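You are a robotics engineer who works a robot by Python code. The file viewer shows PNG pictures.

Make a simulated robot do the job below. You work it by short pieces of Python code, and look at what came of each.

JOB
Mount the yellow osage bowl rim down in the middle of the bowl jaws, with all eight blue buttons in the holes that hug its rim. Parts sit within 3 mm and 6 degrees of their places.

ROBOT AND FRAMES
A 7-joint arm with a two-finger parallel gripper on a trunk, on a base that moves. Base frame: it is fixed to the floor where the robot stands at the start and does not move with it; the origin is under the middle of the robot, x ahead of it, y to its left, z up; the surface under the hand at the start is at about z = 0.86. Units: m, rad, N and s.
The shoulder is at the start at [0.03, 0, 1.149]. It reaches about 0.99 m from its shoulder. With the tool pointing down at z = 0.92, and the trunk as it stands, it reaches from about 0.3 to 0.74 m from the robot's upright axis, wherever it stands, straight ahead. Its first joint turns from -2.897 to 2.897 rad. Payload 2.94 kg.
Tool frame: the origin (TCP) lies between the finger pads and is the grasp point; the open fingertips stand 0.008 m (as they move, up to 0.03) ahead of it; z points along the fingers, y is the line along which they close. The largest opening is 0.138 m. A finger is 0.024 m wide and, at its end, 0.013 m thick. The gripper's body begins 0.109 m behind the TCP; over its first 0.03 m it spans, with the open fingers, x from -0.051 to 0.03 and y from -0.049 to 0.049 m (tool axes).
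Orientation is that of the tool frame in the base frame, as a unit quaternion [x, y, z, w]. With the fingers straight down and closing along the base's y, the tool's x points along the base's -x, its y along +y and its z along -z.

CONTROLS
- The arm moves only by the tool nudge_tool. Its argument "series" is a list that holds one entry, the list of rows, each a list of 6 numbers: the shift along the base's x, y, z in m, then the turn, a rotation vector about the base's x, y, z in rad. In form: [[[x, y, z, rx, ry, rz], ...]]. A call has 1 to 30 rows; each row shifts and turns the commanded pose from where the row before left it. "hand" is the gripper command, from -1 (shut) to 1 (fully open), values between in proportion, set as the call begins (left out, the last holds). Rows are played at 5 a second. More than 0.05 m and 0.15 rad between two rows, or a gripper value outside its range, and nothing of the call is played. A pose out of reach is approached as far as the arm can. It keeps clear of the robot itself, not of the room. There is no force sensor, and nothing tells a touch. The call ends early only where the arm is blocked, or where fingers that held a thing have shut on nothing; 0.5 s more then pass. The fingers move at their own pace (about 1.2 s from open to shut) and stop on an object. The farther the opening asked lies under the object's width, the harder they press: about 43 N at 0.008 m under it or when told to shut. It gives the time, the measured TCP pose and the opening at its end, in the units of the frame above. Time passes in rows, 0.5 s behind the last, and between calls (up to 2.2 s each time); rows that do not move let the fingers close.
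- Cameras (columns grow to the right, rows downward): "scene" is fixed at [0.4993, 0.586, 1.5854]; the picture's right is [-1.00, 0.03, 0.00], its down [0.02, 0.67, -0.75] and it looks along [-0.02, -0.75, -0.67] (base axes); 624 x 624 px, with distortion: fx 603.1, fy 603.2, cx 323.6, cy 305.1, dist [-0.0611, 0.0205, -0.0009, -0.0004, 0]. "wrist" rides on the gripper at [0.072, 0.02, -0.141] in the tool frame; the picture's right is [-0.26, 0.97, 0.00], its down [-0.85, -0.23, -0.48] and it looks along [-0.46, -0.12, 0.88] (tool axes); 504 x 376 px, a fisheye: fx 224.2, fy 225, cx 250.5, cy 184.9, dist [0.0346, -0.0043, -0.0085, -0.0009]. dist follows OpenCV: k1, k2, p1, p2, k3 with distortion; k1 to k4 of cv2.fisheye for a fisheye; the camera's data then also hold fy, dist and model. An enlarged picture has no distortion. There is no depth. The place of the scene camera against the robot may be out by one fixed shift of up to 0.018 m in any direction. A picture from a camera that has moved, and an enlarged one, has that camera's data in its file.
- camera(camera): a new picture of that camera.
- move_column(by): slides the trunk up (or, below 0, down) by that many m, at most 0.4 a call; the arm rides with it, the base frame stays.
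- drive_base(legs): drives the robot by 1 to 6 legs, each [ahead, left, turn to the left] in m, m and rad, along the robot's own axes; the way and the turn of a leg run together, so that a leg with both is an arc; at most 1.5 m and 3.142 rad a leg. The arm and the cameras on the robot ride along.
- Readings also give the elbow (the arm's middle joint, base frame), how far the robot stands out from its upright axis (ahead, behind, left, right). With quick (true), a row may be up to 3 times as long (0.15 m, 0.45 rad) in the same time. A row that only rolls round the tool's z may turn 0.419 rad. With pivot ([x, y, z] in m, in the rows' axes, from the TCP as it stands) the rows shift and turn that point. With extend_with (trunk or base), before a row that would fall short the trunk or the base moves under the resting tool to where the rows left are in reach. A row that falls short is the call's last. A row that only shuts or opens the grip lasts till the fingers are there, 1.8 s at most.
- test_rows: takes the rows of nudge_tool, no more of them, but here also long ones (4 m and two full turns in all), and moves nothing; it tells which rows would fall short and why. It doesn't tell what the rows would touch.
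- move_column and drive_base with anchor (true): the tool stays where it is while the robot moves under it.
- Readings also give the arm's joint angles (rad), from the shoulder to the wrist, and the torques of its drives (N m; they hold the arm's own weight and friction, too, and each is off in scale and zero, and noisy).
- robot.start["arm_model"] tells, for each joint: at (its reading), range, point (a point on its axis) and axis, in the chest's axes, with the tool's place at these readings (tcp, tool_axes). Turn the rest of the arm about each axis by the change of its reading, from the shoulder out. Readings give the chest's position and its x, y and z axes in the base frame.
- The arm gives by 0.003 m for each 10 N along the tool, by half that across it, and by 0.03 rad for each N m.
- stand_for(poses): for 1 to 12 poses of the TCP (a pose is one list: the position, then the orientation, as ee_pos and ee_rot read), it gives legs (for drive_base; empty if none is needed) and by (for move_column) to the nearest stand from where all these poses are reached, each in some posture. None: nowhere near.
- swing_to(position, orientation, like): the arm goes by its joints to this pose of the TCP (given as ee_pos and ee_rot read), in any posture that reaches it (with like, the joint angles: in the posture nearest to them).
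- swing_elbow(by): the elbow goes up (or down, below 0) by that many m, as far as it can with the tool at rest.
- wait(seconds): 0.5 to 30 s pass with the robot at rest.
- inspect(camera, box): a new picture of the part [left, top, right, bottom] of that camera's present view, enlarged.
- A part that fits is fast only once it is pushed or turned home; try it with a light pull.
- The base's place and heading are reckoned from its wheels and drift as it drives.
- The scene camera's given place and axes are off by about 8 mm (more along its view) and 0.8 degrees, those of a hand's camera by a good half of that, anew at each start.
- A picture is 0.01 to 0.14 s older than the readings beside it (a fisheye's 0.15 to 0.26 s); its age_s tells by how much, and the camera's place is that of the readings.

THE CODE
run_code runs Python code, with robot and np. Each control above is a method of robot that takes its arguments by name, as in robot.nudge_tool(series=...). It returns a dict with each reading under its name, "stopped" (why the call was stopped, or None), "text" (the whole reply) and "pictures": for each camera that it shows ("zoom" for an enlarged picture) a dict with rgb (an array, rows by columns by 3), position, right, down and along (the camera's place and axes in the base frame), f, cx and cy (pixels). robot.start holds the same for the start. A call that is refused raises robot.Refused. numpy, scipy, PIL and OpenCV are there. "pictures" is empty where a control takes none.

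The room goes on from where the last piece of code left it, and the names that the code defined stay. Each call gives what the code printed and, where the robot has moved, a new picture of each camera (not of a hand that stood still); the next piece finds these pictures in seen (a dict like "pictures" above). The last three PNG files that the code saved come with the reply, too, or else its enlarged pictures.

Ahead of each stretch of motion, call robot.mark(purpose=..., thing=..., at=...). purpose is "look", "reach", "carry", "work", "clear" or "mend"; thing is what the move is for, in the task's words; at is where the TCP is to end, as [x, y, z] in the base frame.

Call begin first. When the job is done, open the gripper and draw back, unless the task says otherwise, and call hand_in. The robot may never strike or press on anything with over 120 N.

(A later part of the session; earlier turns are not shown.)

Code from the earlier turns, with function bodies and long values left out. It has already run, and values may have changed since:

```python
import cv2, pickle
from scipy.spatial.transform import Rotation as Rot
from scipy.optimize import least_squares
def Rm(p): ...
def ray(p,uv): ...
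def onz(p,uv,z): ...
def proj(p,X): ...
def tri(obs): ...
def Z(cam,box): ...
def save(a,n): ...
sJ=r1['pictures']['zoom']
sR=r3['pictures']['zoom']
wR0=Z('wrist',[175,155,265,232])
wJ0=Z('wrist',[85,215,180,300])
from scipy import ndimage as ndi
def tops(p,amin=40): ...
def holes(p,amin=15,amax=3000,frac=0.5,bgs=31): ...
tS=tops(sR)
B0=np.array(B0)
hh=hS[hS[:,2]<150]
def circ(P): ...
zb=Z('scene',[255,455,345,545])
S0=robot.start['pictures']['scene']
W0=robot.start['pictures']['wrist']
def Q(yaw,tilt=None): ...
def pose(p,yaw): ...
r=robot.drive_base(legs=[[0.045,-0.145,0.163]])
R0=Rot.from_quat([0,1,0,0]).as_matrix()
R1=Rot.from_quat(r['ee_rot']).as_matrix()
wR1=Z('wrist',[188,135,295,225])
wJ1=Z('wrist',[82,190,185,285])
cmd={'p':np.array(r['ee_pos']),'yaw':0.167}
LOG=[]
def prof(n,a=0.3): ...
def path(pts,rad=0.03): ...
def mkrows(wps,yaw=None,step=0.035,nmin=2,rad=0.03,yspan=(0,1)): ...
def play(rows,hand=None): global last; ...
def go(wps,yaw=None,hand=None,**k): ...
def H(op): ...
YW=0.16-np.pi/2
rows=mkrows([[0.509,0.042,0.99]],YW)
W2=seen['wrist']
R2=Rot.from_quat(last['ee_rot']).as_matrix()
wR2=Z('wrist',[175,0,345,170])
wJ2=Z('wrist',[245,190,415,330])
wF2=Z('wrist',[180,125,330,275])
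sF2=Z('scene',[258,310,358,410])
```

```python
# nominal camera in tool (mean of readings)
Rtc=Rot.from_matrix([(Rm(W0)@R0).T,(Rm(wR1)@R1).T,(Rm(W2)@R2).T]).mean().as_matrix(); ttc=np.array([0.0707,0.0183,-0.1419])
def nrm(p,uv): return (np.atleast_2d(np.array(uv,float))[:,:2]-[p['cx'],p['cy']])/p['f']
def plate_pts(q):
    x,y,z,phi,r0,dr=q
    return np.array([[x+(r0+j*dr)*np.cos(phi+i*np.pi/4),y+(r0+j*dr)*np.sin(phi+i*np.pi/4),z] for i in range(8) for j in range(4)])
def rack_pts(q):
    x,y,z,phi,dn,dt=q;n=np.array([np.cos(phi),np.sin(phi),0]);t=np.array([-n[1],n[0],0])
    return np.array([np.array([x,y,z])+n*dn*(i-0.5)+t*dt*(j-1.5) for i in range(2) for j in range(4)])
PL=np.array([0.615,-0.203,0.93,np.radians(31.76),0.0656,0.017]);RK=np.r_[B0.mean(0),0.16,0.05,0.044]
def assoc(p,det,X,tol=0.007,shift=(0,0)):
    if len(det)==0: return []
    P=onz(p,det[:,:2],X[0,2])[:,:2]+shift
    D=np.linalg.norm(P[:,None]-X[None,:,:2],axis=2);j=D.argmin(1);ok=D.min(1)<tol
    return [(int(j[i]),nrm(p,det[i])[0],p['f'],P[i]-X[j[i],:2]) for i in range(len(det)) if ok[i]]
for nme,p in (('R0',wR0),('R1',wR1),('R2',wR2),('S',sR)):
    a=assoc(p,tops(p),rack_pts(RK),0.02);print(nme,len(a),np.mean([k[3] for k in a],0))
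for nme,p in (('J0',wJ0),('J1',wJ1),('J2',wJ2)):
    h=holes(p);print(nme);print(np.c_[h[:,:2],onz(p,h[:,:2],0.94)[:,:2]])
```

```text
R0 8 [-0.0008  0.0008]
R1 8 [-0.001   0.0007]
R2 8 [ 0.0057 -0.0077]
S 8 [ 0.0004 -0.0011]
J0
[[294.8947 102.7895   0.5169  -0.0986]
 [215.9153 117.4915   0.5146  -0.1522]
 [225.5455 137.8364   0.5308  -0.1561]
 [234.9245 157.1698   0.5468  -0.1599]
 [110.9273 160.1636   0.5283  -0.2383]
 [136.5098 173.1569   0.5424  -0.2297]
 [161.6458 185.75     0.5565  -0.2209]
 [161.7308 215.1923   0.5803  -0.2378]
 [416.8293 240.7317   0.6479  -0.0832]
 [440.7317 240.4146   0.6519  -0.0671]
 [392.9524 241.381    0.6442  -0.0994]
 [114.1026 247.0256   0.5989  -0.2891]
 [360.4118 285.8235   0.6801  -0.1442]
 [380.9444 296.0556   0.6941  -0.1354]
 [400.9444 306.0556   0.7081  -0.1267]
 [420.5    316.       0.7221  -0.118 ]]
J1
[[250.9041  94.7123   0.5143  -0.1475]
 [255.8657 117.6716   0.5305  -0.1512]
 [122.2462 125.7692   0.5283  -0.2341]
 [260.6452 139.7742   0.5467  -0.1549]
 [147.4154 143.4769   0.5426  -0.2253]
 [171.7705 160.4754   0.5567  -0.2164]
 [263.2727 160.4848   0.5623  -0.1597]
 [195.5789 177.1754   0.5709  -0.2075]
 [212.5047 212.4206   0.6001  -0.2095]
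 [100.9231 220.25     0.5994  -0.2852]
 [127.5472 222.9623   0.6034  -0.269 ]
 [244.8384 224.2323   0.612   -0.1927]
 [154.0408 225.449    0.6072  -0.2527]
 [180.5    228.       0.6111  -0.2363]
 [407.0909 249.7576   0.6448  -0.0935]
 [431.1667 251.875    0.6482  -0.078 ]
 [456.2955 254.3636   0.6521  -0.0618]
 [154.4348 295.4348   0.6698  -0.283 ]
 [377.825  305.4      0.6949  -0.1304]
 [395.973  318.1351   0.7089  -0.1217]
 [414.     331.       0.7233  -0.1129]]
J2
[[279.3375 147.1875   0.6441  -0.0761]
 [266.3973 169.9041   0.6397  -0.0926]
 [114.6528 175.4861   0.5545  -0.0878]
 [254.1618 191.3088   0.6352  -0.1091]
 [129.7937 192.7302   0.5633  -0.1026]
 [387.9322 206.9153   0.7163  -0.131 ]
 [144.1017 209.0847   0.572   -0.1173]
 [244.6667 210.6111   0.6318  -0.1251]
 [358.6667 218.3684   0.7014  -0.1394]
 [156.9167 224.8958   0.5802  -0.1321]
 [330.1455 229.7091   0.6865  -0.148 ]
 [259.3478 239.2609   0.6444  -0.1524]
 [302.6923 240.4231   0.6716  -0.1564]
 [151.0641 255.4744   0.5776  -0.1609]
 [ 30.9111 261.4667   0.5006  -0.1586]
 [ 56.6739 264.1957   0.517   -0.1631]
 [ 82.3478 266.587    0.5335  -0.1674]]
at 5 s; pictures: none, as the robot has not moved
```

```python
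def view(p,objs,drift=None,cmdp=None):
    return dict(R=Rot.from_matrix(Rm(p).T).as_matrix(),t=np.array(p['position']),obs=objs,drift=drift)
def ob(kind,a): return [(kind,k[0],k[1],k[2]) for k in a]
def pshift(p,h,X):
    a=assoc(p,h,X,0.008);return a
PL=np.array([0.6132,-0.191,0.94,np.radians(31.76),0.0646,0.0167])
def hol(p,drop,shift):
    h=holes(p);h=np.delete(h,drop,0);return assoc(p,h,plate_pts(PL),0.008,shift)
SOBS=ob('P',assoc(sJ,hh,plate_pts(PL)))+ob('R',assoc(sR,tS,rack_pts(RK),0.02))
V=[view(W0,ob('R',assoc(wR0,tops(wR0),rack_pts(RK),0.02))+ob('P',hol(wJ0,[0,7,11,12],(-0.012,-0.012))),'a'),
   view(wR1,ob('R',assoc(wR1,tops(wR1),rack_pts(RK),0.02))+ob('P',hol(wJ1,[6,8,11,14,17],(-0.012,-0.017)))),
   view(W2,ob('R',assoc(wR2,tops(wR2),rack_pts(RK),0.02))+ob('P',hol(wJ2,[7,9,11,13],(-0.003,-0.004))))]
fw=np.array([(749,251),(167,398),(848,440),(66,622),(600,181),(318,254)])/2-0.25
fs=np.array([(148,375),(462,328),(133,240),(468,192),(219,479),(399,450)])
def unpack(x):
    return dict(he=x[:6],sc=x[6:12],pl=x[12:18],rk=x[18:24],dr=x[24:27],fg=x[27:36].reshape(3,3),vp=x[36:].reshape(-1,6))
Rs0=Rot.from_matrix(Rm(S0).T).as_matrix();ts0=np.array(S0['position'])
def tool_of(v,d,dr):
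    Rt=v['R']@Rtc.T;tt=v['t']-Rt@ttc
    Rt=Rot.from_rotvec(d[3:]).as_matrix()@Rt;tt=tt+d[:3]
    if v['drift']:
        Rd=Rot.from_euler('z',dr[2]).as_matrix();Rt=Rd@Rt;tt=Rd@tt+[dr[0],dr[1],0]
    return Rt,tt
def cam_of(Rt,tt,he): return Rt@Rtc@Rot.from_rotvec(he[3:]).as_matrix(), tt+Rt@(ttc+he[:3])
def pn(R,t,X): c=(np.atleast_2d(X)-t)@R; return c[:,:2]/c[:,2:]
def ores(R,t,obs,M):
    X=np.array([M[o[0]][o[1]] for o in obs]);return ((pn(R,t,X)-np.array([o[2] for o in obs]))*np.array([o[3] for o in obs])[:,None]).ravel()
def res(x,show=False):
    u=unpack(x);M={'P':plate_pts(u['pl']),'R':rack_pts(u['rk'])};out=[]
    Rs=Rs0@Rot.from_rotvec(u['sc'][3:]).as_matrix();ts=ts0+u['sc'][:3]
    e=ores(Rs,ts,SOBS,M);out.append(e/0.25)
    if show: print('scene rms',e.std())
    for i,v in enumerate(V):
        Rt,tt=tool_of(v,u['vp'][i],u['dr']);Rc,tc=cam_of(Rt,tt,u['he'])
        e=ores(Rc,tc,v['obs'],M);out.append(e/0.3)
        if show: print(i,len(v['obs']),'rms %.2f'%e.std(),'d',u['vp'][i],'tool',tt)
        out.append(u['vp'][i]/[.001,.001,.001,.002,.002,.002])
        if i==2:
            F=np.array([g*[1,s,1] for g in u['fg'] for s in (1,-1)])@Rt.T+tt
            e1=(pn(Rc,tc,F)-nrm(wF2,fw))*wF2['f'];e2=(pn(Rs,ts,F)-nrm(sF2,fs))*sF2['f']
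            out+= [e1.ravel()/1.0,e2.ravel()/1.5]
            if show: print('fing',e1.ravel(),e2.ravel())
    out+=[u['he']/[.003,.003,.003,.006,.006,.006],u['sc']/[.012,.012,.012,.01,.01,.01],u['dr']/[.005,.005,.01]]
    return np.concatenate(out)
X0=np.r_[np.zeros(12),PL,RK,np.zeros(3),[.014,.03,-.02,.014,.03,-.06,.012,.02,.01],np.zeros(6*len(V))]
sol=least_squares(res,X0,x_scale=0.001);res(sol.x,True);U=unpack(sol.x)
sd=unpack(np.sqrt(np.diag(np.linalg.inv(sol.jac.T@sol.jac))))
for k in U:
    if k!='vp': print(k,U[k],'+-',sd[k])
```

```text
scene rms 0.0944660812659806
0 20 rms 0.09 d [-0.0001  0.0002  0.0005  0.0011 -0.0006 -0.0008] tool [0.3634 0.2355 1.1569]
1 24 rms 0.09 d [ 0.0004 -0.0009 -0.0003  0.0026  0.0011 -0.0102] tool [0.3778 0.1457 1.157 ]
2 21 rms 0.19 d [-0.0004  0.0007 -0.0001 -0.0018  0.0059  0.0113] tool [0.5104 0.0423 0.9892]
fing [ 1.4894  0.4866  1.6152 -1.5186  1.3518  0.5616  1.1061 -2.063   2.0886 -0.5307  2.4021 -0.9952] [ 3.7151  1.0061  4.0645 -3.0022  3.7255  0.4047  3.4919 -4.0452  2.7679 -0.4015  3.155  -1.5076]
he [ 0.0051  0.0019 -0.0002 -0.0049 -0.0037  0.0005] +- [0.0011 0.0003 0.0029 0.0013 0.0017 0.0021]
sc [ 0.0086  0.006  -0.0037 -0.0008  0.0077  0.0093] +- [0.0018 0.0027 0.0035 0.0005 0.0021 0.0019]
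pl [ 0.6116 -0.1702  0.9489  0.5415  0.0633  0.0164] +- [0.0014 0.0018 0.0034 0.0028 0.0003 0.0001]
rk [0.5288 0.1065 0.8877 0.1487 0.0511 0.046 ] +- [0.001  0.0009 0.0036 0.0028 0.0003 0.0002]
dr [-0.0024  0.0062 -0.0079] +- [0.0014 0.0017 0.0024]
fg [[ 0.0112  0.0339 -0.0022]
 [ 0.0116  0.0348 -0.0438]
 [ 0.0089  0.0201  0.037 ]] +- [[0.0011 0.0003 0.0031]
 [0.0011 0.0003 0.003 ]
 [0.0011 0.0002 0.0032]]
at 5 s; pictures: none, as the robot has not moved
```

```python
def res(x,show=False,sr=0.008,zprior=True):
    u=unpack(x);M={'P':plate_pts(u['pl']),'R':rack_pts(u['rk'])};out=[]
    Rs=Rs0@Rot.from_rotvec(u['sc'][3:]).as_matrix();ts=ts0+u['sc'][:3]
    e=ores(Rs,ts,SOBS,M);out.append(e/0.15)
    if show: print('scene rms',e.std())
    for i,v in enumerate(V):
        Rt,tt=tool_of(v,u['vp'][i],u['dr']);Rc,tc=cam_of(Rt,tt,u['he'])
        e=ores(Rc,tc,v['obs'],M);out.append(e/0.15)
        if show: print(i,len(v['obs']),'rms %.2f'%e.std(),'d',u['vp'][i],'tool',tt)
        out.append(u['vp'][i]/[.0015,.0015,.0015,sr,sr,sr])
        if i==2:
            F=np.array([g*[1,s,1] for g in u['fg'] for s in (1,-1)])@Rt.T+tt
            e1=(pn(Rc,tc,F)-nrm(wF2,fw))*wF2['f'];e2=(pn(Rs,ts,F)-nrm(sF2,fs))*sF2['f']
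            out+= [e1.ravel()/1.0,e2.ravel()/1.5]
            if show: print('fing',e1.ravel(),e2.ravel(),'\n',F)
    out+=[u['he']/[.003,.003,.003,.006,.006,.006],u['sc']/[.012,.012,.012,.01,.01,.01],u['dr']/[.005,.005,.01]]
    out+=[[(u['fg'][2,0]-0.0115)/0.001,(u['fg'][2,2]-0.029)/(0.002 if zprior else 1)]]
    return np.concatenate(out)
sol=least_squares(res,X0,x_scale=0.001);res(sol.x,True);U=unpack(sol.x)
sd=unpack(np.sqrt(np.diag(np.linalg.inv(sol.jac.T@sol.jac))))
for k in U:
    if k!='vp': print(k,U[k],'+-',sd[k])
def cS(p):
    q=dict(p);R=Rs0@Rot.from_rotvec(U['sc'][3:]).as_matrix();q['position']=ts0+U['sc'][:3];q['right'],q['down'],q['along']=R.T;return q
def cW(p,i):
    Rc,tc=cam_of(*tool_of(V[i],U['vp'][i],U['dr']),U['he']);q=dict(p);q['position']=tc;q['right'],q['down'],q['along']=Rc.T;return q
print('rack corner top',tri([(cS(sR),(491,490)),(cW(wR1,1),(430,123))]),tri([(cS(sR),(387,46)),(cW(wF2,2),(207.5,144))]),tri([(cS(sR),(129,84)),(cW(wF2,2),(453,88.5))]))
print('rack corner bottom',tri([(cS(sR),(491,515)),(cW(wR1,1),(424,111))]))
```

```text
scene rms 0.07223857785537828
0 20 rms 0.08 d [-0.      0.0002  0.0001 -0.0009 -0.0033 -0.0032] tool [0.3638 0.2345 1.1566]
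1 24 rms 0.07 d [ 0.0015 -0.0007 -0.0008  0.0003 -0.0015 -0.0061] tool [0.3789 0.146  1.1565]
2 21 rms 0.10 d [-0.0015  0.0004  0.0007 -0.0034  0.007   0.0167] tool [0.5093 0.042  0.9901]
fing [ 1.7379  0.3937  2.1056 -1.7718  1.9862 -0.0033  1.7852 -2.5585  1.873  -0.6093  2.2062 -1.1613] [ 4.1719  0.7191  5.0281 -3.3483  4.4893 -0.7854  4.0756 -5.186   3.7354 -0.7538  4.2334 -1.8586] 
 [[0.5403 0.0603 0.9972]
 [0.474  0.0486 0.9977]
 [0.5413 0.0611 1.039 ]
 [0.4733 0.0491 1.0394]
 [0.5269 0.0558 0.9587]
 [0.4876 0.0489 0.959 ]]
he [ 0.0057  0.0012 -0.0051 -0.0012 -0.0013 -0.0001] +- [0.0011 0.0005 0.0019 0.0035 0.0028 0.0021]
sc [ 0.0043  0.003  -0.0024 -0.0005  0.0033  0.0049] +- [0.0027 0.0035 0.0036 0.0003 0.0034 0.0031]
pl [ 0.6109 -0.1664  0.9556  0.5478  0.0628  0.0162] +- [0.002  0.0024 0.0023 0.0046 0.0004 0.0001]
rk [0.527  0.1077 0.895  0.155  0.0507 0.0456] +- [0.0013 0.0012 0.0026 0.0046 0.0004 0.0003]
dr [-0.0004  0.0026 -0.0009] +- [0.0022 0.0027 0.006 ]
fg [[ 0.0126  0.0337 -0.0074]
 [ 0.0131  0.0345 -0.0492]
 [ 0.0106  0.02    0.0312]] +- [[0.0009 0.0003 0.0018]
 [0.001  0.0003 0.0018]
 [0.0008 0.0002 0.0017]]
rack corner top (array([0.4623, 0.1951, 0.8747]), [np.float64(0.00010324776529198474), np.float64(0.00010324776529206093)]) (array([0.4916, 0.0036, 0.8723]), [np.float64(0.0003243010513730249), np.float64(0.000324301051373103)]) (array([0.5918, 0.0201, 0.874 ]), [np.float64(0.0002663953055429901), np.float64(0.0002663953055430683)])
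rack corner bottom (array([0.4622, 0.1945, 0.8578]), [np.float64(0.0005492576992647794), np.float64(0.0005492576992648121)])
at 5 s; pictures: none, as the robot has not moved
```

```python
BT=rack_pts(U['rk']);HP=plate_pts(U['pl']);print(BT);print(HP[2::4])
# button silhouette check
zc=cS(zb)
def ring(c,r,z,n=72): a=np.linspace(0,2*np.pi,n); return np.c_[c[0]+r*np.cos(a),c[1]+r*np.sin(a),np.full(n,z)]
def draw(p,curves,s=2,col=(255,0,0)):
    im=cv2.resize(p['rgb'],None,fx=s,fy=s,interpolation=cv2.INTER_CUBIC)
    for C in curves:
        for q in (proj(p,C)+0.5)*s-0.5: cv2.circle(im,tuple(np.round(q*16).astype(int)),16,col,-1,cv2.LINE_AA,4)
    return im
save(draw(zc,[ring(BT[k],rr,z) for k in (3,7) for rr,z in ((0.0055,0.895),(0.011,0.873))],s=1.5),'a.png')
robot.mark(purpose="reach",thing="first blue button",at=[BT[0,0],BT[0,1],0.91])
go([[BT[0,0],BT[0,1],0.935]],step=0.025)
```

```text
[[0.5125 0.0362 0.895 ]
 [0.5055 0.0813 0.895 ]
 [0.4984 0.1263 0.895 ]
 [0.4914 0.1714 0.895 ]
 [0.5626 0.044  0.895 ]
 [0.5555 0.0891 0.895 ]
 [0.5485 0.1342 0.895 ]
 [0.5415 0.1792 0.895 ]]
[[ 0.6922 -0.1167  0.9556]
 [ 0.6333 -0.0738  0.9556]
 [ 0.5612 -0.085   0.9556]
 [ 0.5183 -0.1439  0.9556]
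 [ 0.5295 -0.216   0.9556]
 [ 0.5884 -0.259   0.9556]
 [ 0.6605 -0.2477  0.9556]
 [ 0.7034 -0.1888  0.9556]]
t 6.4 cmd [0.5125 0.0362 0.935 ] ee [0.5125 0.0347 0.9359] [0.648, 0.762, 0.0, 0.0] open 0.0387 stopped None tq [0.12, -14.6, -0.77, -6.06, 0.02, -0.1, -0.05]
at 6 s; pictures: scene, wrist, a.png
```

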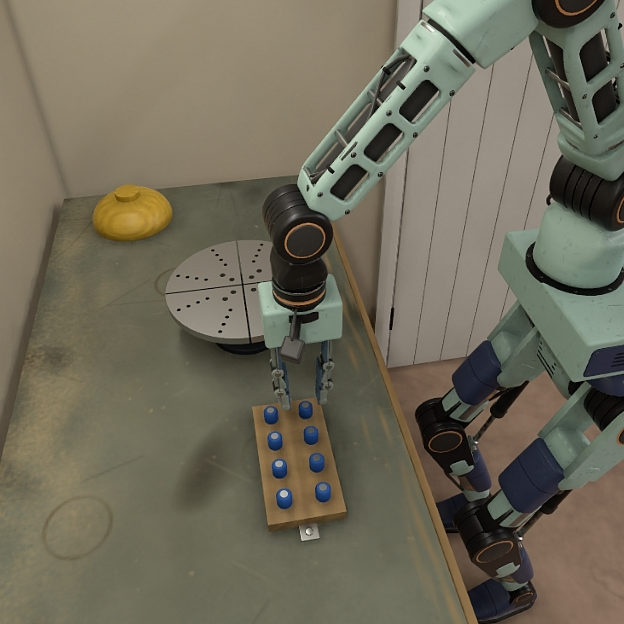

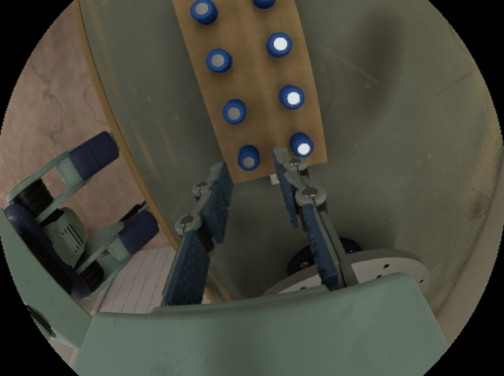

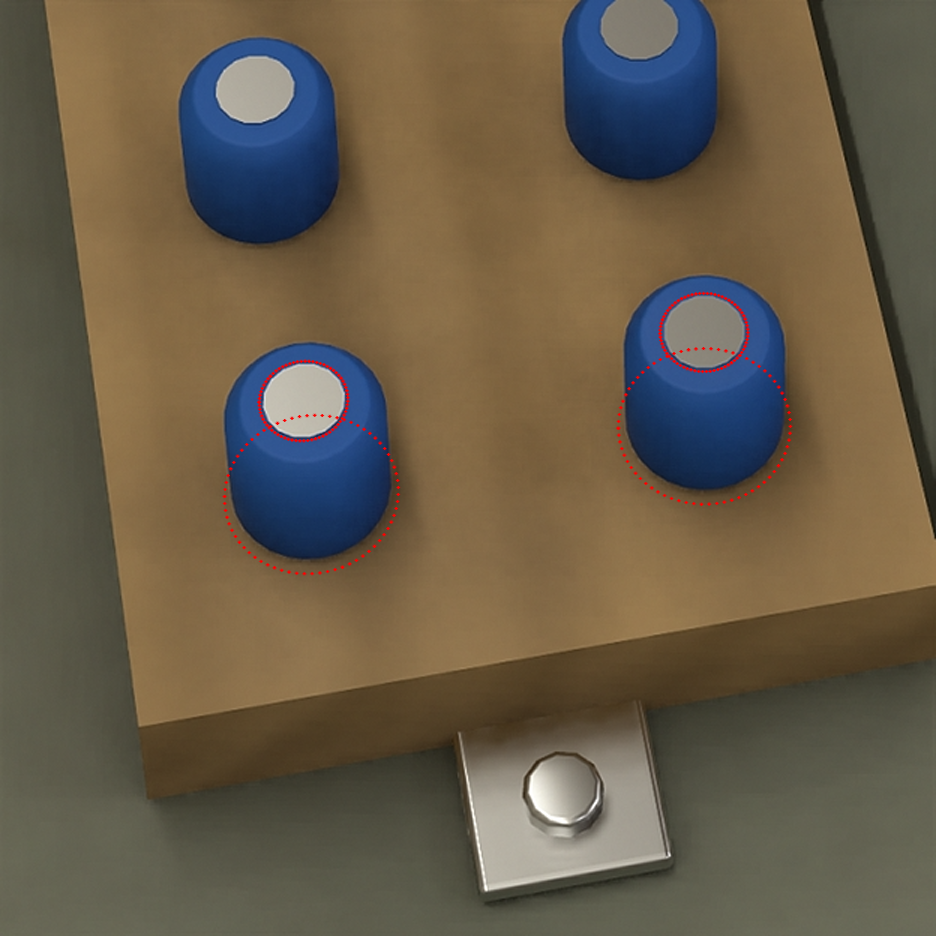

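```python
def edge_refine(p,c,rad,sign=1,chan=None):
    # subpixel ellipse round a blob
    a=p['rgb'].astype(np.float32); g=a[...,0] if chan=='r' else a.mean(2)
    pts=[]
    for th in np.linspace(0,2*np.pi,64,endpoint=False):
        rr=np.arange(0.3*rad,1.7*rad,0.25);v=ndi.map_coordinates(g,[c[1]+rr*np.sin(th),c[0]+rr*np.cos(th)],order=1)
        d=sign*ndi.gaussian_filter1d(v,3,order=1);k=d.argmax();pts.append((c[0]+rr[k]*np.cos(th),c[1]+rr[k]*np.sin(th)))
    return np.array(pts)
def pnp(p,obs,prior=True):
    v=view(p,obs);M={'P':HP,'R':BT}
    M.update(EXTRA)
    def f(d):
        Rc,tc=cam_of(*tool_of(v,d,None),U['he']);return np.r_[ores(Rc,tc,obs,M)/0.2,d/[.003,.003,.003,.01,.01,.02]]
    s=least_squares(f,np.zeros(6),x_scale=0.001);s=least_squares(f,s.x,x_scale=0.001,loss='cauchy',f_scale=2)
    Rt,tt=tool_of(v,s.x,None);Rc,tc=cam_of(Rt,tt,U['he']);e=f(s.x)[:-6]*0.2
    print('pnp n',len(obs),'med err %.2f max %.2f'%(np.median(np.abs(e)),np.abs(e).max()),'d',s.x,'tool-cmd',tt-cmd['p'],'zaxis',Rt[:,2])
    return dict(Rt=Rt,tt=tt,Rc=Rc,tc=tc,v=v,e=e.reshape(-1,2),cmd=cmd['p'].copy())
EXTRA={}
def withpose(p,P):
    q=dict(p);q['position']=P['tc'];q['right'],q['down'],q['along']=P['Rc'].T;return q
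def guess(p,d=np.array([0,0,0,-0.003,0.007,0.016])):
    Rc,tc=cam_of(*tool_of(view(p,[]),d,None),U['he']);return withpose(p,dict(Rc=Rc,tc=tc))
wR3=Z('wrist',[180,20,340,180]);wF3=Z('wrist',[180,125,330,275]);sF3=Z('scene',[255,340,355,440]);wJ3=Z('wrist',[330,225,430,305])
o=ob('R',assoc(guess(wR3),tops(wR3),BT,0.015));o2=ob('P',assoc(guess(wJ3),holes(wJ3,bgs=61),HP,0.006));print(len(o),len(o2))
P3=pnp(wR3,o+o2);print(P3['e'])
print('button in tool',(BT[0]-P3['tt'])@P3['Rt'])
F=np.array([g*[1,s,1] for g in U['fg'] for s in (1,-1)])@P3['Rt'].T+P3['tt']
save(draw(cS(sF3),[F],1.5),'a.png');save(draw(withpose(wF3,P3),[F,ring(BT[0],.00525,.895),ring(BT[0],.01,.8745)],2),'b.png')
```

```text
6 2
pnp n 8 med err 0.04 max 1.10 d [ 0.0007 -0.001  -0.0003 -0.0048  0.003  -0.0078] tool-cmd [ 0.0029 -0.001  -0.0012] zaxis [-0.0018 -0.0054 -1.    ]
[[ 0.0378  0.0269]
 [-0.0318  0.0165]
 [ 0.0489  0.0411]
 [-0.0919  0.0073]
 [ 0.0783 -0.0282]
 [-0.0356 -0.0724]
 [-0.0535 -0.1517]
 [ 0.0481  1.0975]]
button in tool [ 0.0016 -0.0026  0.0388]
at 6 s; pictures: a.png, b.png
```

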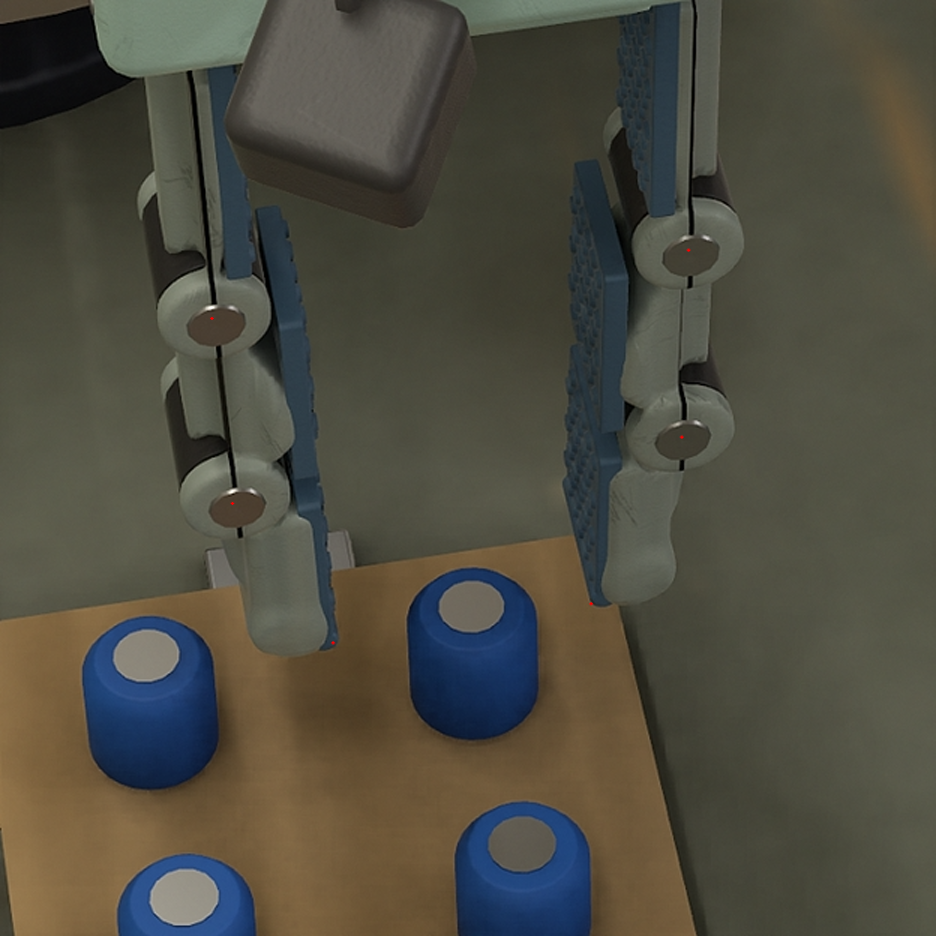

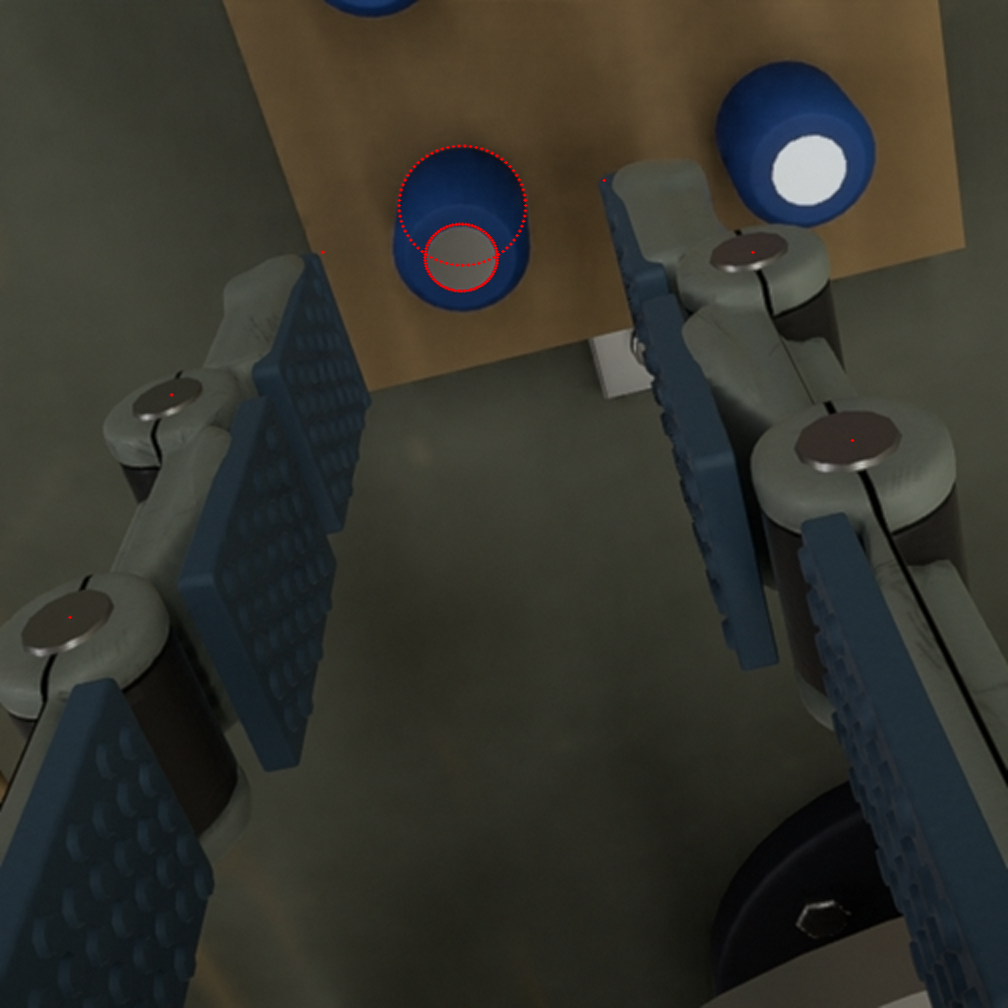

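```python
AM=robot.start['arm_model']
def fk(q,chest,axes):
    R=np.eye(3);t=np.zeros(3);ax=[];pt=[]
    for i in range(7):
        a=np.array(AM['axis'][i]);a=a/np.linalg.norm(a);p=np.array(AM['point'][i])
        ax.append(R@a);pt.append(R@p+t)
        Ri=Rot.from_rotvec(a*(q[i]-AM['at'][i])).as_matrix();t=t+R@(p-Ri@p);R=R@Ri
    C=np.array(axes).T;tcp=C@(R@np.array(AM['tcp'])+t)+chest;Rt=C@R@np.array(AM['tool_axes']).T
    J=np.array([np.r_[np.cross(C@a,tcp-(C@p+chest)),C@a] for a,p in zip(ax,pt)]).T
    return tcp,Rt,J
DATA=[]
def rec(P): DATA.append((len(LOG)-1,P))
Rt2,tt2=tool_of(V[2],U['vp'][2],None);DATA.append((0,dict(Rt=Rt2,tt=tt2)));rec(P3)
for c,y,l in LOG: print(l['joint angles'],l['chest position'],fk(l['joint angles'],np.array([0.058,-0.1438,1.149]),l['chest axes'])[0],c)
print(fk(l['joint angles'],np.array([0.058,-0.1438,1.149]),l['chest axes'])[2])
d=P3['Rt']@np.array([0.0013,-0.0021,0])
go([[cmd['p'][0]+d[0],cmd['p'][1]+d[1],0.9105]],step=0.012)
def lookrack(k,gone=()):
    p=Z('wrist',[160,10,350,200]);T=tops(p);a=[x for x in assoc(guess(p),T,BT,0.015) if x[0] not in gone]
    P=pnp(p,ob('R',a));print('button in tool',(BT[k]-P['tt'])@P['Rt']);return P
P4=lookrack(0);rec(P4);print(last['joint angles'])
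wF4=Z('wrist',[180,125,330,275]);sF4=Z('scene',[255,350,355,450])
```

```text
[-0.429, 0.412, -0.232, 1.888, 0.12, 0.853, 1.714] [0.0578, -0.1436, 1.1488] [0.5095 0.0416 0.9895] [0.509 0.042 0.99 ]
[-0.398, 0.511, -0.215, 1.92, 0.155, 0.726, 1.67] [0.0577, -0.1437, 1.1488] [0.513  0.0355 0.9356] [0.5125 0.0362 0.935 ]
[[ 0.1743 -0.1802 -0.2079 -0.4653 -0.0465 -0.2628  0.    ]
 [-0.4254 -0.1142  0.4592 -0.2128  0.1745 -0.07    0.    ]
 [-0.     -0.4526 -0.0393 -0.2554 -0.0003 -0.0002 -0.    ]
 [ 0.0001 -0.5353  0.413  -0.3657  0.6425 -0.2574  0.0014]
 [ 0.0001  0.8446  0.2617  0.9248  0.1698  0.9663 -0.0015]
 [-1.      0.      0.8724 -0.1044 -0.7472 -0.0018 -1.    ]]
t 7.3 cmd [0.5102 0.0372 0.9105] ee [0.5107 0.036  0.9104] [0.648, 0.762, -0.001, 0.0] open 0.0387 stopped None tq [0.29, -15.06, -0.38, -6.07, 0.01, -0.09, -0.11]
pnp n 5 med err 0.02 max 0.07 d [ 0.0011 -0.0014 -0.0009 -0.0017  0.0016 -0.0066] tool-cmd [ 0.0023 -0.0013  0.0001] zaxis [-0.0005 -0.0031 -1.    ]
button in tool [0.0004 0.     0.0155]
[-0.394, 0.557, -0.204, 1.936, 0.171, 0.667, 1.662]
at 7 s; pictures: scene, wrist, 039_zoom.png, 040_zoom.png, 041_zoom.png
```

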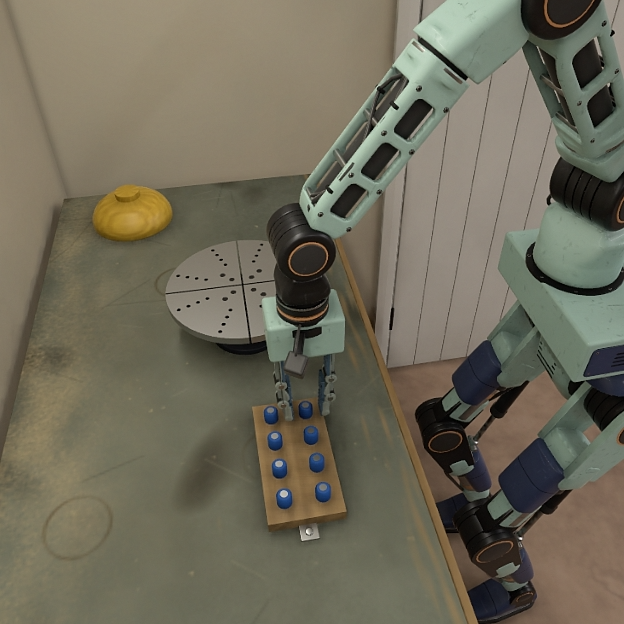

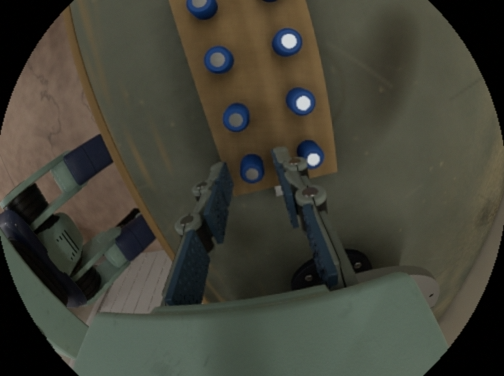

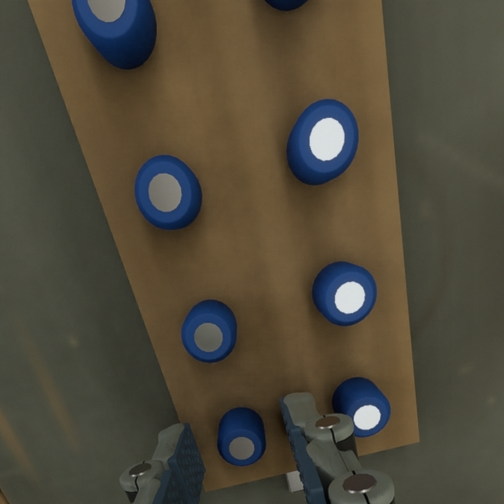

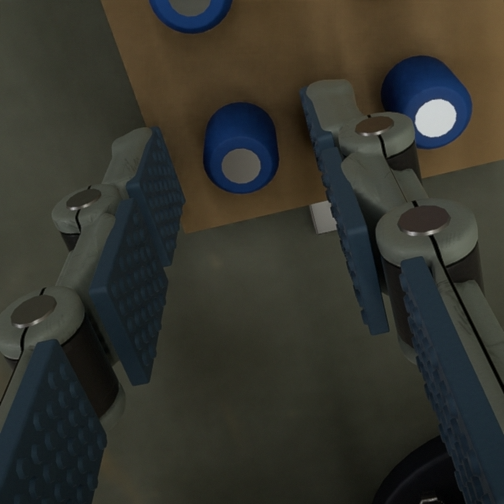

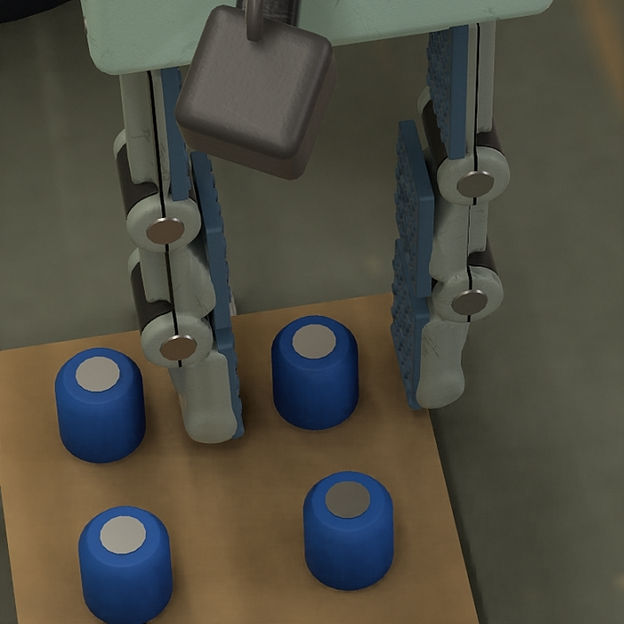

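```python
play([[0]*6],hand=-1)
P5=lookrack(0);rec(P5);print(P5['e'])
wF5=Z('wrist',[210,130,290,210]);sF5=Z('scene',[255,350,355,450])
```

```text
t 8.3 cmd [0.5102 0.0372 0.9105] ee [0.5094 0.0376 0.9123] [0.648, 0.762, 0.0, 0.0] open 0.0197 stopped None tq [-0.09, -14.87, -0.7, -5.45, -0.04, -0.06, -0.08]
pnp n 6 med err 0.05 max 0.18 d [ 0.0013 -0.001  -0.0036  0.0008  0.0004 -0.0073] tool-cmd [ 0.0025 -0.0014 -0.0026] zaxis [ 0.0007 -0.0019 -1.    ]
button in tool [ 0.0004 -0.0002  0.0129]
[[ 0.0321  0.043 ]
 [-0.0369 -0.0819]
 [-0.1267  0.0912]
 [-0.053  -0.0309]
 [ 0.0526  0.0073]
 [ 0.1768 -0.0319]]
at 8 s; pictures: scene, wrist, 044_zoom.png, 045_zoom.png, 046_zoom.png
```

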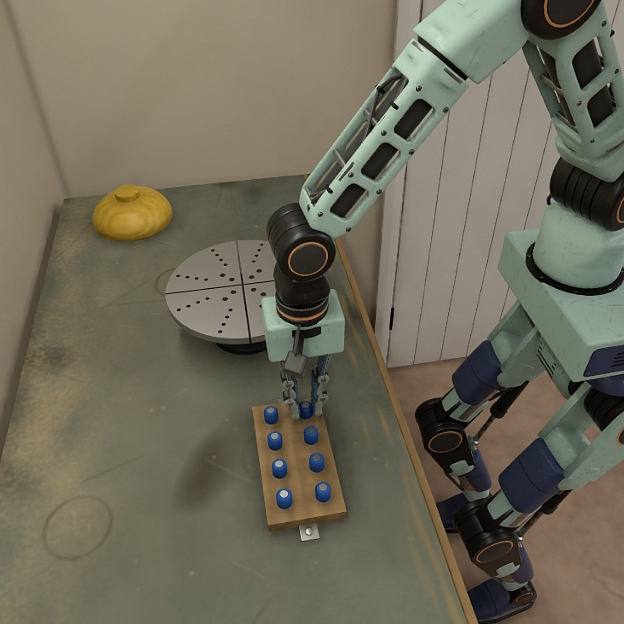

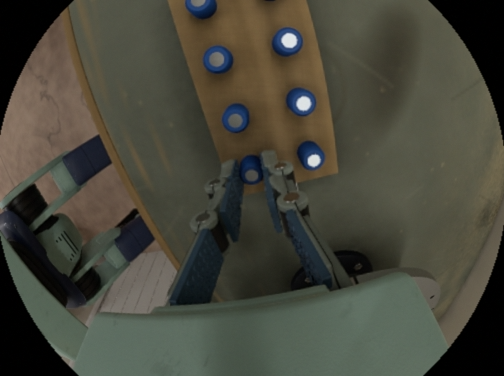

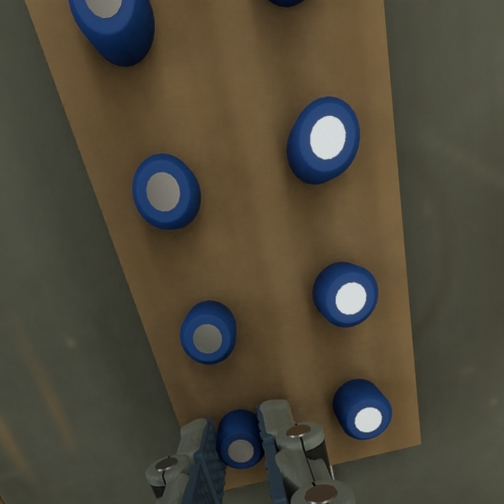

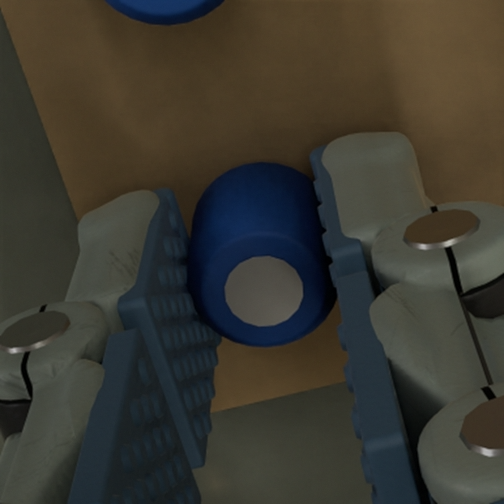

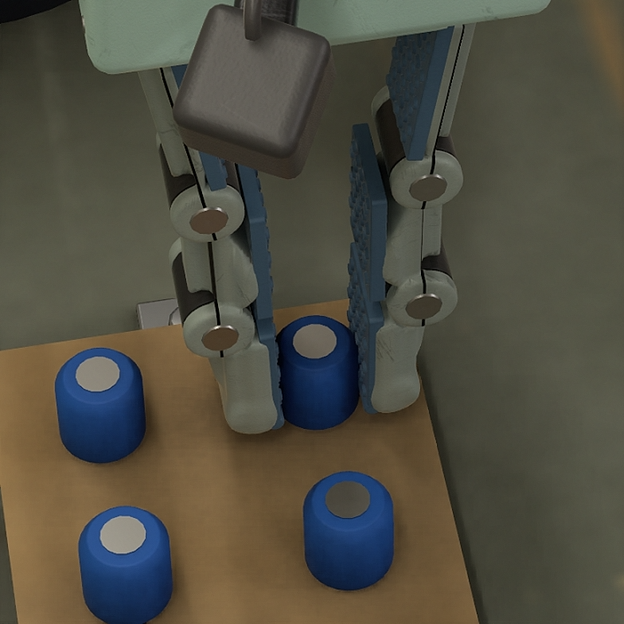

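```python
wJ5=Z('wrist',[330,225,450,320])
def go(wps,yaw=None,hand=None,settle=2,**k):
    return play(np.r_[mkrows(wps,yaw,**k),np.zeros((settle,6))],hand)
HR=HP[2::4]
tg=[HR[5,0],HR[5,1],1.025]
wps=[[cmd['p'][0],cmd['p'][1],1.035],[tg[0],tg[1]+0.01,1.035],tg]
rows=mkrows([wps[0],tg],rad=0.06);print(len(rows),rows[:4,:3]);print(robot.test_rows(series=[rows.tolist()])['text'])
robot.mark(purpose="carry",thing="first blue button",at=[HR[5,0],HR[5,1],0.989])
go([wps[0],tg],rad=0.06)
```

```text
15 [[ 0.      0.      0.006 ]
 [ 0.      0.      0.0173]
 [ 0.      0.      0.0265]
 [ 0.0004 -0.0016  0.0325]]
every row is in reach
t 11.9 cmd [ 0.5884 -0.259   1.025 ] ee [ 0.5889 -0.2608  1.0246] [0.648, 0.762, -0.001, 0.0] open 0.0197 stopped None tq [0.14, -15.43, -1.54, -7.24, -0.09, -0.09, -0.1]
at 12 s; pictures: scene, wrist, 048_zoom.png
```

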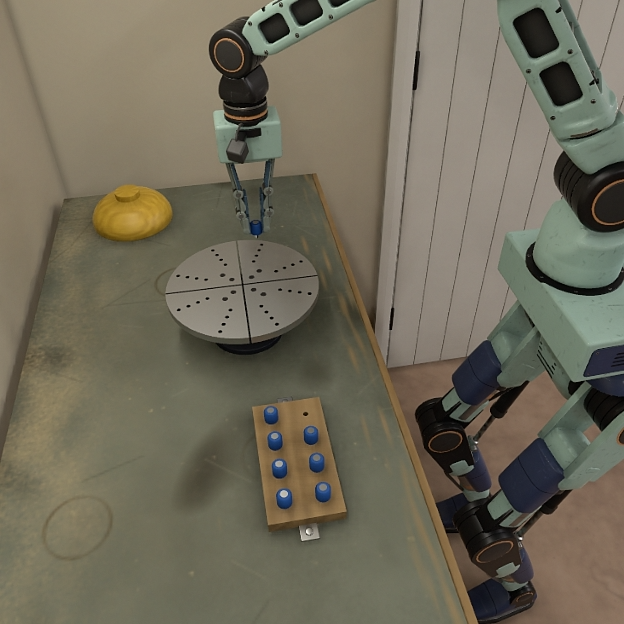

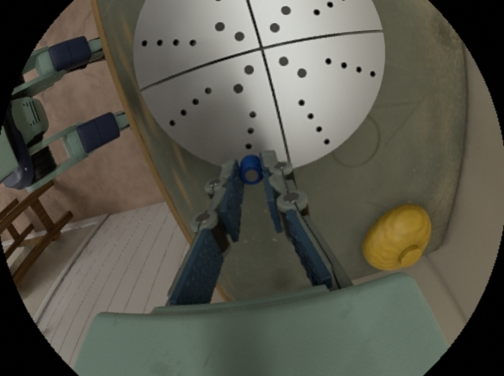

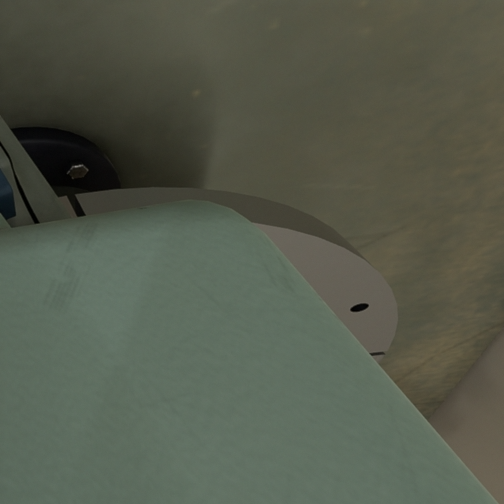

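```python
wJ6=Z('wrist',[130,0,390,180]);wJ6a=Z('wrist',[135,20,275,160]);wJ6b=Z('wrist',[240,15,385,160]);wB6=Z('wrist',[355,195,440,280])
wF6=Z('wrist',[210,130,290,210]);sF6=Z('scene',[222,200,292,270])
print(wJ6['f'],wJ6a['f'],wF6['f'],sF6['f'],tops(wF5),tops(wF6),tops(sF6))
o=ob('P',assoc(guess(wJ6,np.zeros(6)),holes(wJ6),HP,0.008));P6=pnp(wJ6,o)
save(wB6['rgb'],'a.png');save(wF6['rgb'],'b.png');save(sF6['rgb'],'c.png')
```

```text
288.8 576.0 1374.3 5357.1 [[ 263.6002  290.7294 4402.    ]] [[ 263.6348  290.9085 4425.    ]] [[ 298.6263  197.2766 1298.    ]
 [ 357.0906  250.2215  298.    ]]
pnp n 29 med err 0.07 max 9.30 d [ 0.0015 -0.0064 -0.0015  0.     -0.0002 -0.0073] tool-cmd [ 0.0027 -0.0067 -0.0022] zaxis [ 0.0001 -0.0015 -1.    ]
at 12 s; pictures: a.png, b.png, c.png
```

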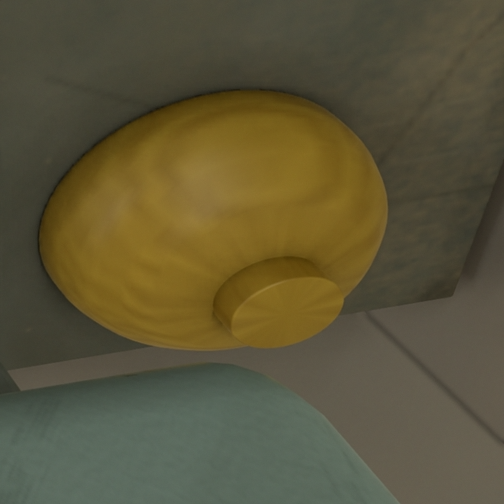

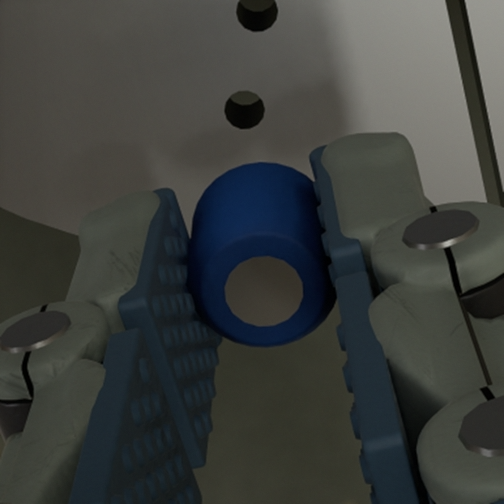

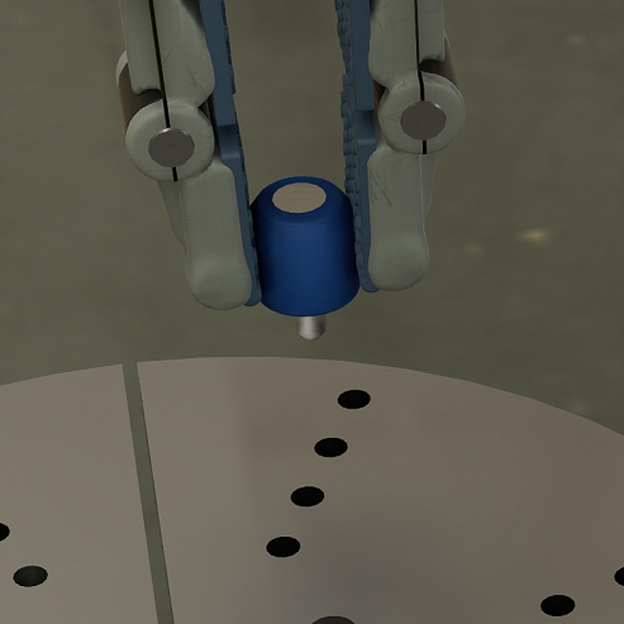

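```python
def clean(P,thr=0.6):
    v=dict(P['v']);v['obs']=[o for o,e in zip(v['obs'],P['e']) if np.linalg.norm(e)<thr];return v
o=ob('P',assoc(withpose(wJ6,P6),holes(wJ6),HP,0.002))+sum([ob('P',assoc(withpose(p,P6),holes(p,bgs=51,frac=0.6),HP,0.002)) for p in (wJ6a,wJ6b)],[])
P6=pnp(wJ6,o)
P5=pnp(wJ5,P5['v']['obs']+ob('P',assoc(withpose(wJ5,P5),holes(wJ5),HP,0.005)))
V=V[:3]+[clean(P3),clean(P4),clean(P5),clean(P6)]
tight=np.array([.001,.001,.001,.002,.002,.003]);loose=np.array([.005,.005,.005,.01,.01,.03])
SIG=[tight,loose,loose,loose,loose,tight,tight]
fw5=np.array([(441,229),(34,331),(310,154),(169,189)],float);fs5=np.array([(219,338),(422,306),(283,428),(365,411)],float)
fs6=np.array([(171,147),(423,120),(261,303),(361,290)],float)
bw=tops(wF6)[0,:2];bs=tops(sF6)[0,:2]
def unpack(x):
    return dict(he=x[:6],sc=x[6:12],pl=x[12:18],rk=x[18:24],dr=x[24:27],fg=x[27:42].reshape(5,3),vp=x[42:].reshape(-1,6))
def res(x,show=False):
    u=unpack(x);M={'P':plate_pts(u['pl']),'R':rack_pts(u['rk'])};out=[]
    Rs=Rs0@Rot.from_rotvec(u['sc'][3:]).as_matrix();ts=ts0+u['sc'][:3]
    e=ores(Rs,ts,SOBS,M);out.append(e/0.15)
    if show: print('scene rms',e.std())
    for i,v in enumerate(V):
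        Rt,tt=tool_of(v,u['vp'][i],u['dr']);Rc,tc=cam_of(Rt,tt,u['he'])
        e=ores(Rc,tc,v['obs'],M);out.append(e/0.15)
        if show: print(i,len(v['obs']),'rms %.2f'%e.std(),'d',u['vp'][i],'tool',tt)
        out.append(u['vp'][i]/SIG[i])
        if i in (5,6):
            F=u['fg']@Rt.T+tt;sF,fs_=(sF5,fs5) if i==5 else (sF6,fs6)
            e1=(pn(Rc,tc,F[:4])-nrm(wF5,fw5))*wF5['f'];e2=(pn(Rs,ts,F[:4])-nrm(sF,fs_))*sF['f']
            out+= [e1.ravel()/2.0,e2.ravel()/2]
            if i==5: e3=(F[4]-M['R'][0])/0.0001
            else: e3=np.r_[((pn(Rc,tc,F[4])-nrm(wF6,bw))*wF6['f']).ravel(),((pn(Rs,ts,F[4])-nrm(sF6,bs))*sF6['f']).ravel()]/0.4
            out.append(e3)
            if show: print('fing',e1.ravel(),e2.ravel(),e3)
    out+=[u['he']/[.003,.003,.003,.006,.006,.006],u['sc']/[.012,.012,.012,.01,.01,.01],u['dr']/[.005,.005,.01]]
    tip=u['fg'][2:4].mean(0)
    out+=[(tip-[0.0115,0,0.030])/[0.001,0.001,0.002]]
    return np.concatenate(out)
X1=np.r_[U['he'],U['sc'],U['pl'],U['rk'],U['dr'],[.013,.024,-.007,.013,-.024,-.007,.011,.01,.031,.011,-.01,.031,0,0,.013],np.zeros(6*len(V))]
sol=least_squares(res,X1,x_scale=0.001);res(sol.x,True);U=unpack(sol.x)
sd=unpack(np.sqrt(np.diag(np.linalg.inv(sol.jac.T@sol.jac))))
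for k in U:
    if k!='vp': print(k,U[k],'+-',sd[k])
BT=rack_pts(U['rk']);HP=plate_pts(U['pl']);HR=HP[2::4]
Rt,tt=tool_of(V[6],U['vp'][6],None);bt=Rt@U['fg'][4]+tt;print('button top',bt,'hole',HR[5])
save(draw(cS(sF6),[ring(bt,.00525,bt[2]),ring(bt,.01,bt[2]-0.0205),ring(bt,.0015,bt[2]-0.031,20),ring(HR[5],.0033,HR[5,2],24)]),'a.png')
```

```text
pnp n 53 med err 0.09 max 1.23 d [ 0.0013 -0.0063 -0.0015 -0.0008 -0.0011 -0.0076] tool-cmd [ 0.0025 -0.0065 -0.0022] zaxis [ 0.001  -0.0023 -1.    ]
pnp n 7 med err 0.05 max 0.16 d [ 0.0013 -0.001  -0.0035  0.      0.0004 -0.0072] tool-cmd [-0.0757  0.2948 -0.117 ] zaxis [ 0.0008 -0.0027 -1.    ]
scene rms 0.06350947091327053
0 20 rms 0.08 d [ 0.     -0.     -0.0001 -0.0005 -0.002   0.0004] tool [0.3637 0.2318 1.1563]
1 24 rms 0.07 d [ 0.0017 -0.002  -0.0012  0.0005 -0.0003  0.0009] tool [0.3791 0.1447 1.1562]
2 21 rms 0.07 d [-0.003   0.0013  0.0029 -0.001   0.0061  0.024 ] tool [0.5078 0.043  0.9922]
3 7 rms 0.04 d [-0.0008  0.0002  0.0027 -0.0028  0.0029 -0.0007] tool [0.5139 0.0364 0.9368]
4 5 rms 0.03 d [-0.0003 -0.0002  0.0024 -0.0005  0.0019  0.0004] tool [0.5111 0.0371 0.9139]
5 7 rms 0.08 d [-0.0002  0.0003 -0.0001  0.001   0.0009 -0.0005] tool [0.5113 0.037  0.9114]
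fing [-0.1666 -0.0755  0.3438 -0.2259  0.0069 -0.4698  1.1138 -0.4392] [-0.1816 -0.6742  1.107  -0.393  -0.33   -2.2963  0.5483  0.5129] [-0.2845 -1.0998 -0.6497]
6 52 rms 0.13 d [ 0.0002 -0.0002  0.0001  0.0007 -0.0012 -0.0007] tool [ 0.5899 -0.2594  1.0244]
fing [-0.1666 -0.0755  0.3438 -0.2259  0.0069 -0.4698  1.1138 -0.4392] [-0.3992  0.264   0.2639 -0.377   0.2916  0.812   2.6462 -1.3114] [ 0.0776 -1.3418  0.0608 -1.6248]
he [ 0.0047  0.0013 -0.0008 -0.0025 -0.0021  0.0014] +- [0.001  0.0009 0.0017 0.0012 0.002  0.0031]
sc [ 0.0006 -0.0039 -0.0114 -0.0002 -0.0002  0.0012] +- [0.0024 0.0024 0.0024 0.0003 0.0024 0.0022]
pl [ 0.6092 -0.1616  0.9563  0.553   0.0619  0.016 ] +- [0.0012 0.0012 0.0018 0.0032 0.0002 0.0001]
rk [0.5252 0.108  0.8966 0.1603 0.0499 0.0449] +- [0.0012 0.0012 0.0018 0.0032 0.0002 0.0001]
dr [ 0.0003 -0.0011  0.0026] +- [0.002  0.0022 0.0033]
fg [[ 0.0129  0.023  -0.0071]
 [ 0.0128 -0.0232 -0.0073]
 [ 0.0108  0.0093  0.0307]
 [ 0.0114 -0.01    0.0294]
 [ 0.0003 -0.      0.0148]] +- [[0.001  0.0009 0.0018]
 [0.001  0.0009 0.0018]
 [0.0009 0.0009 0.0017]
 [0.0009 0.0009 0.0017]
 [0.0009 0.0009 0.0017]]
button top [ 0.5898 -0.2591  1.0095] hole [ 0.5876 -0.2529  0.9563]
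at 12 s; pictures: a.png
```

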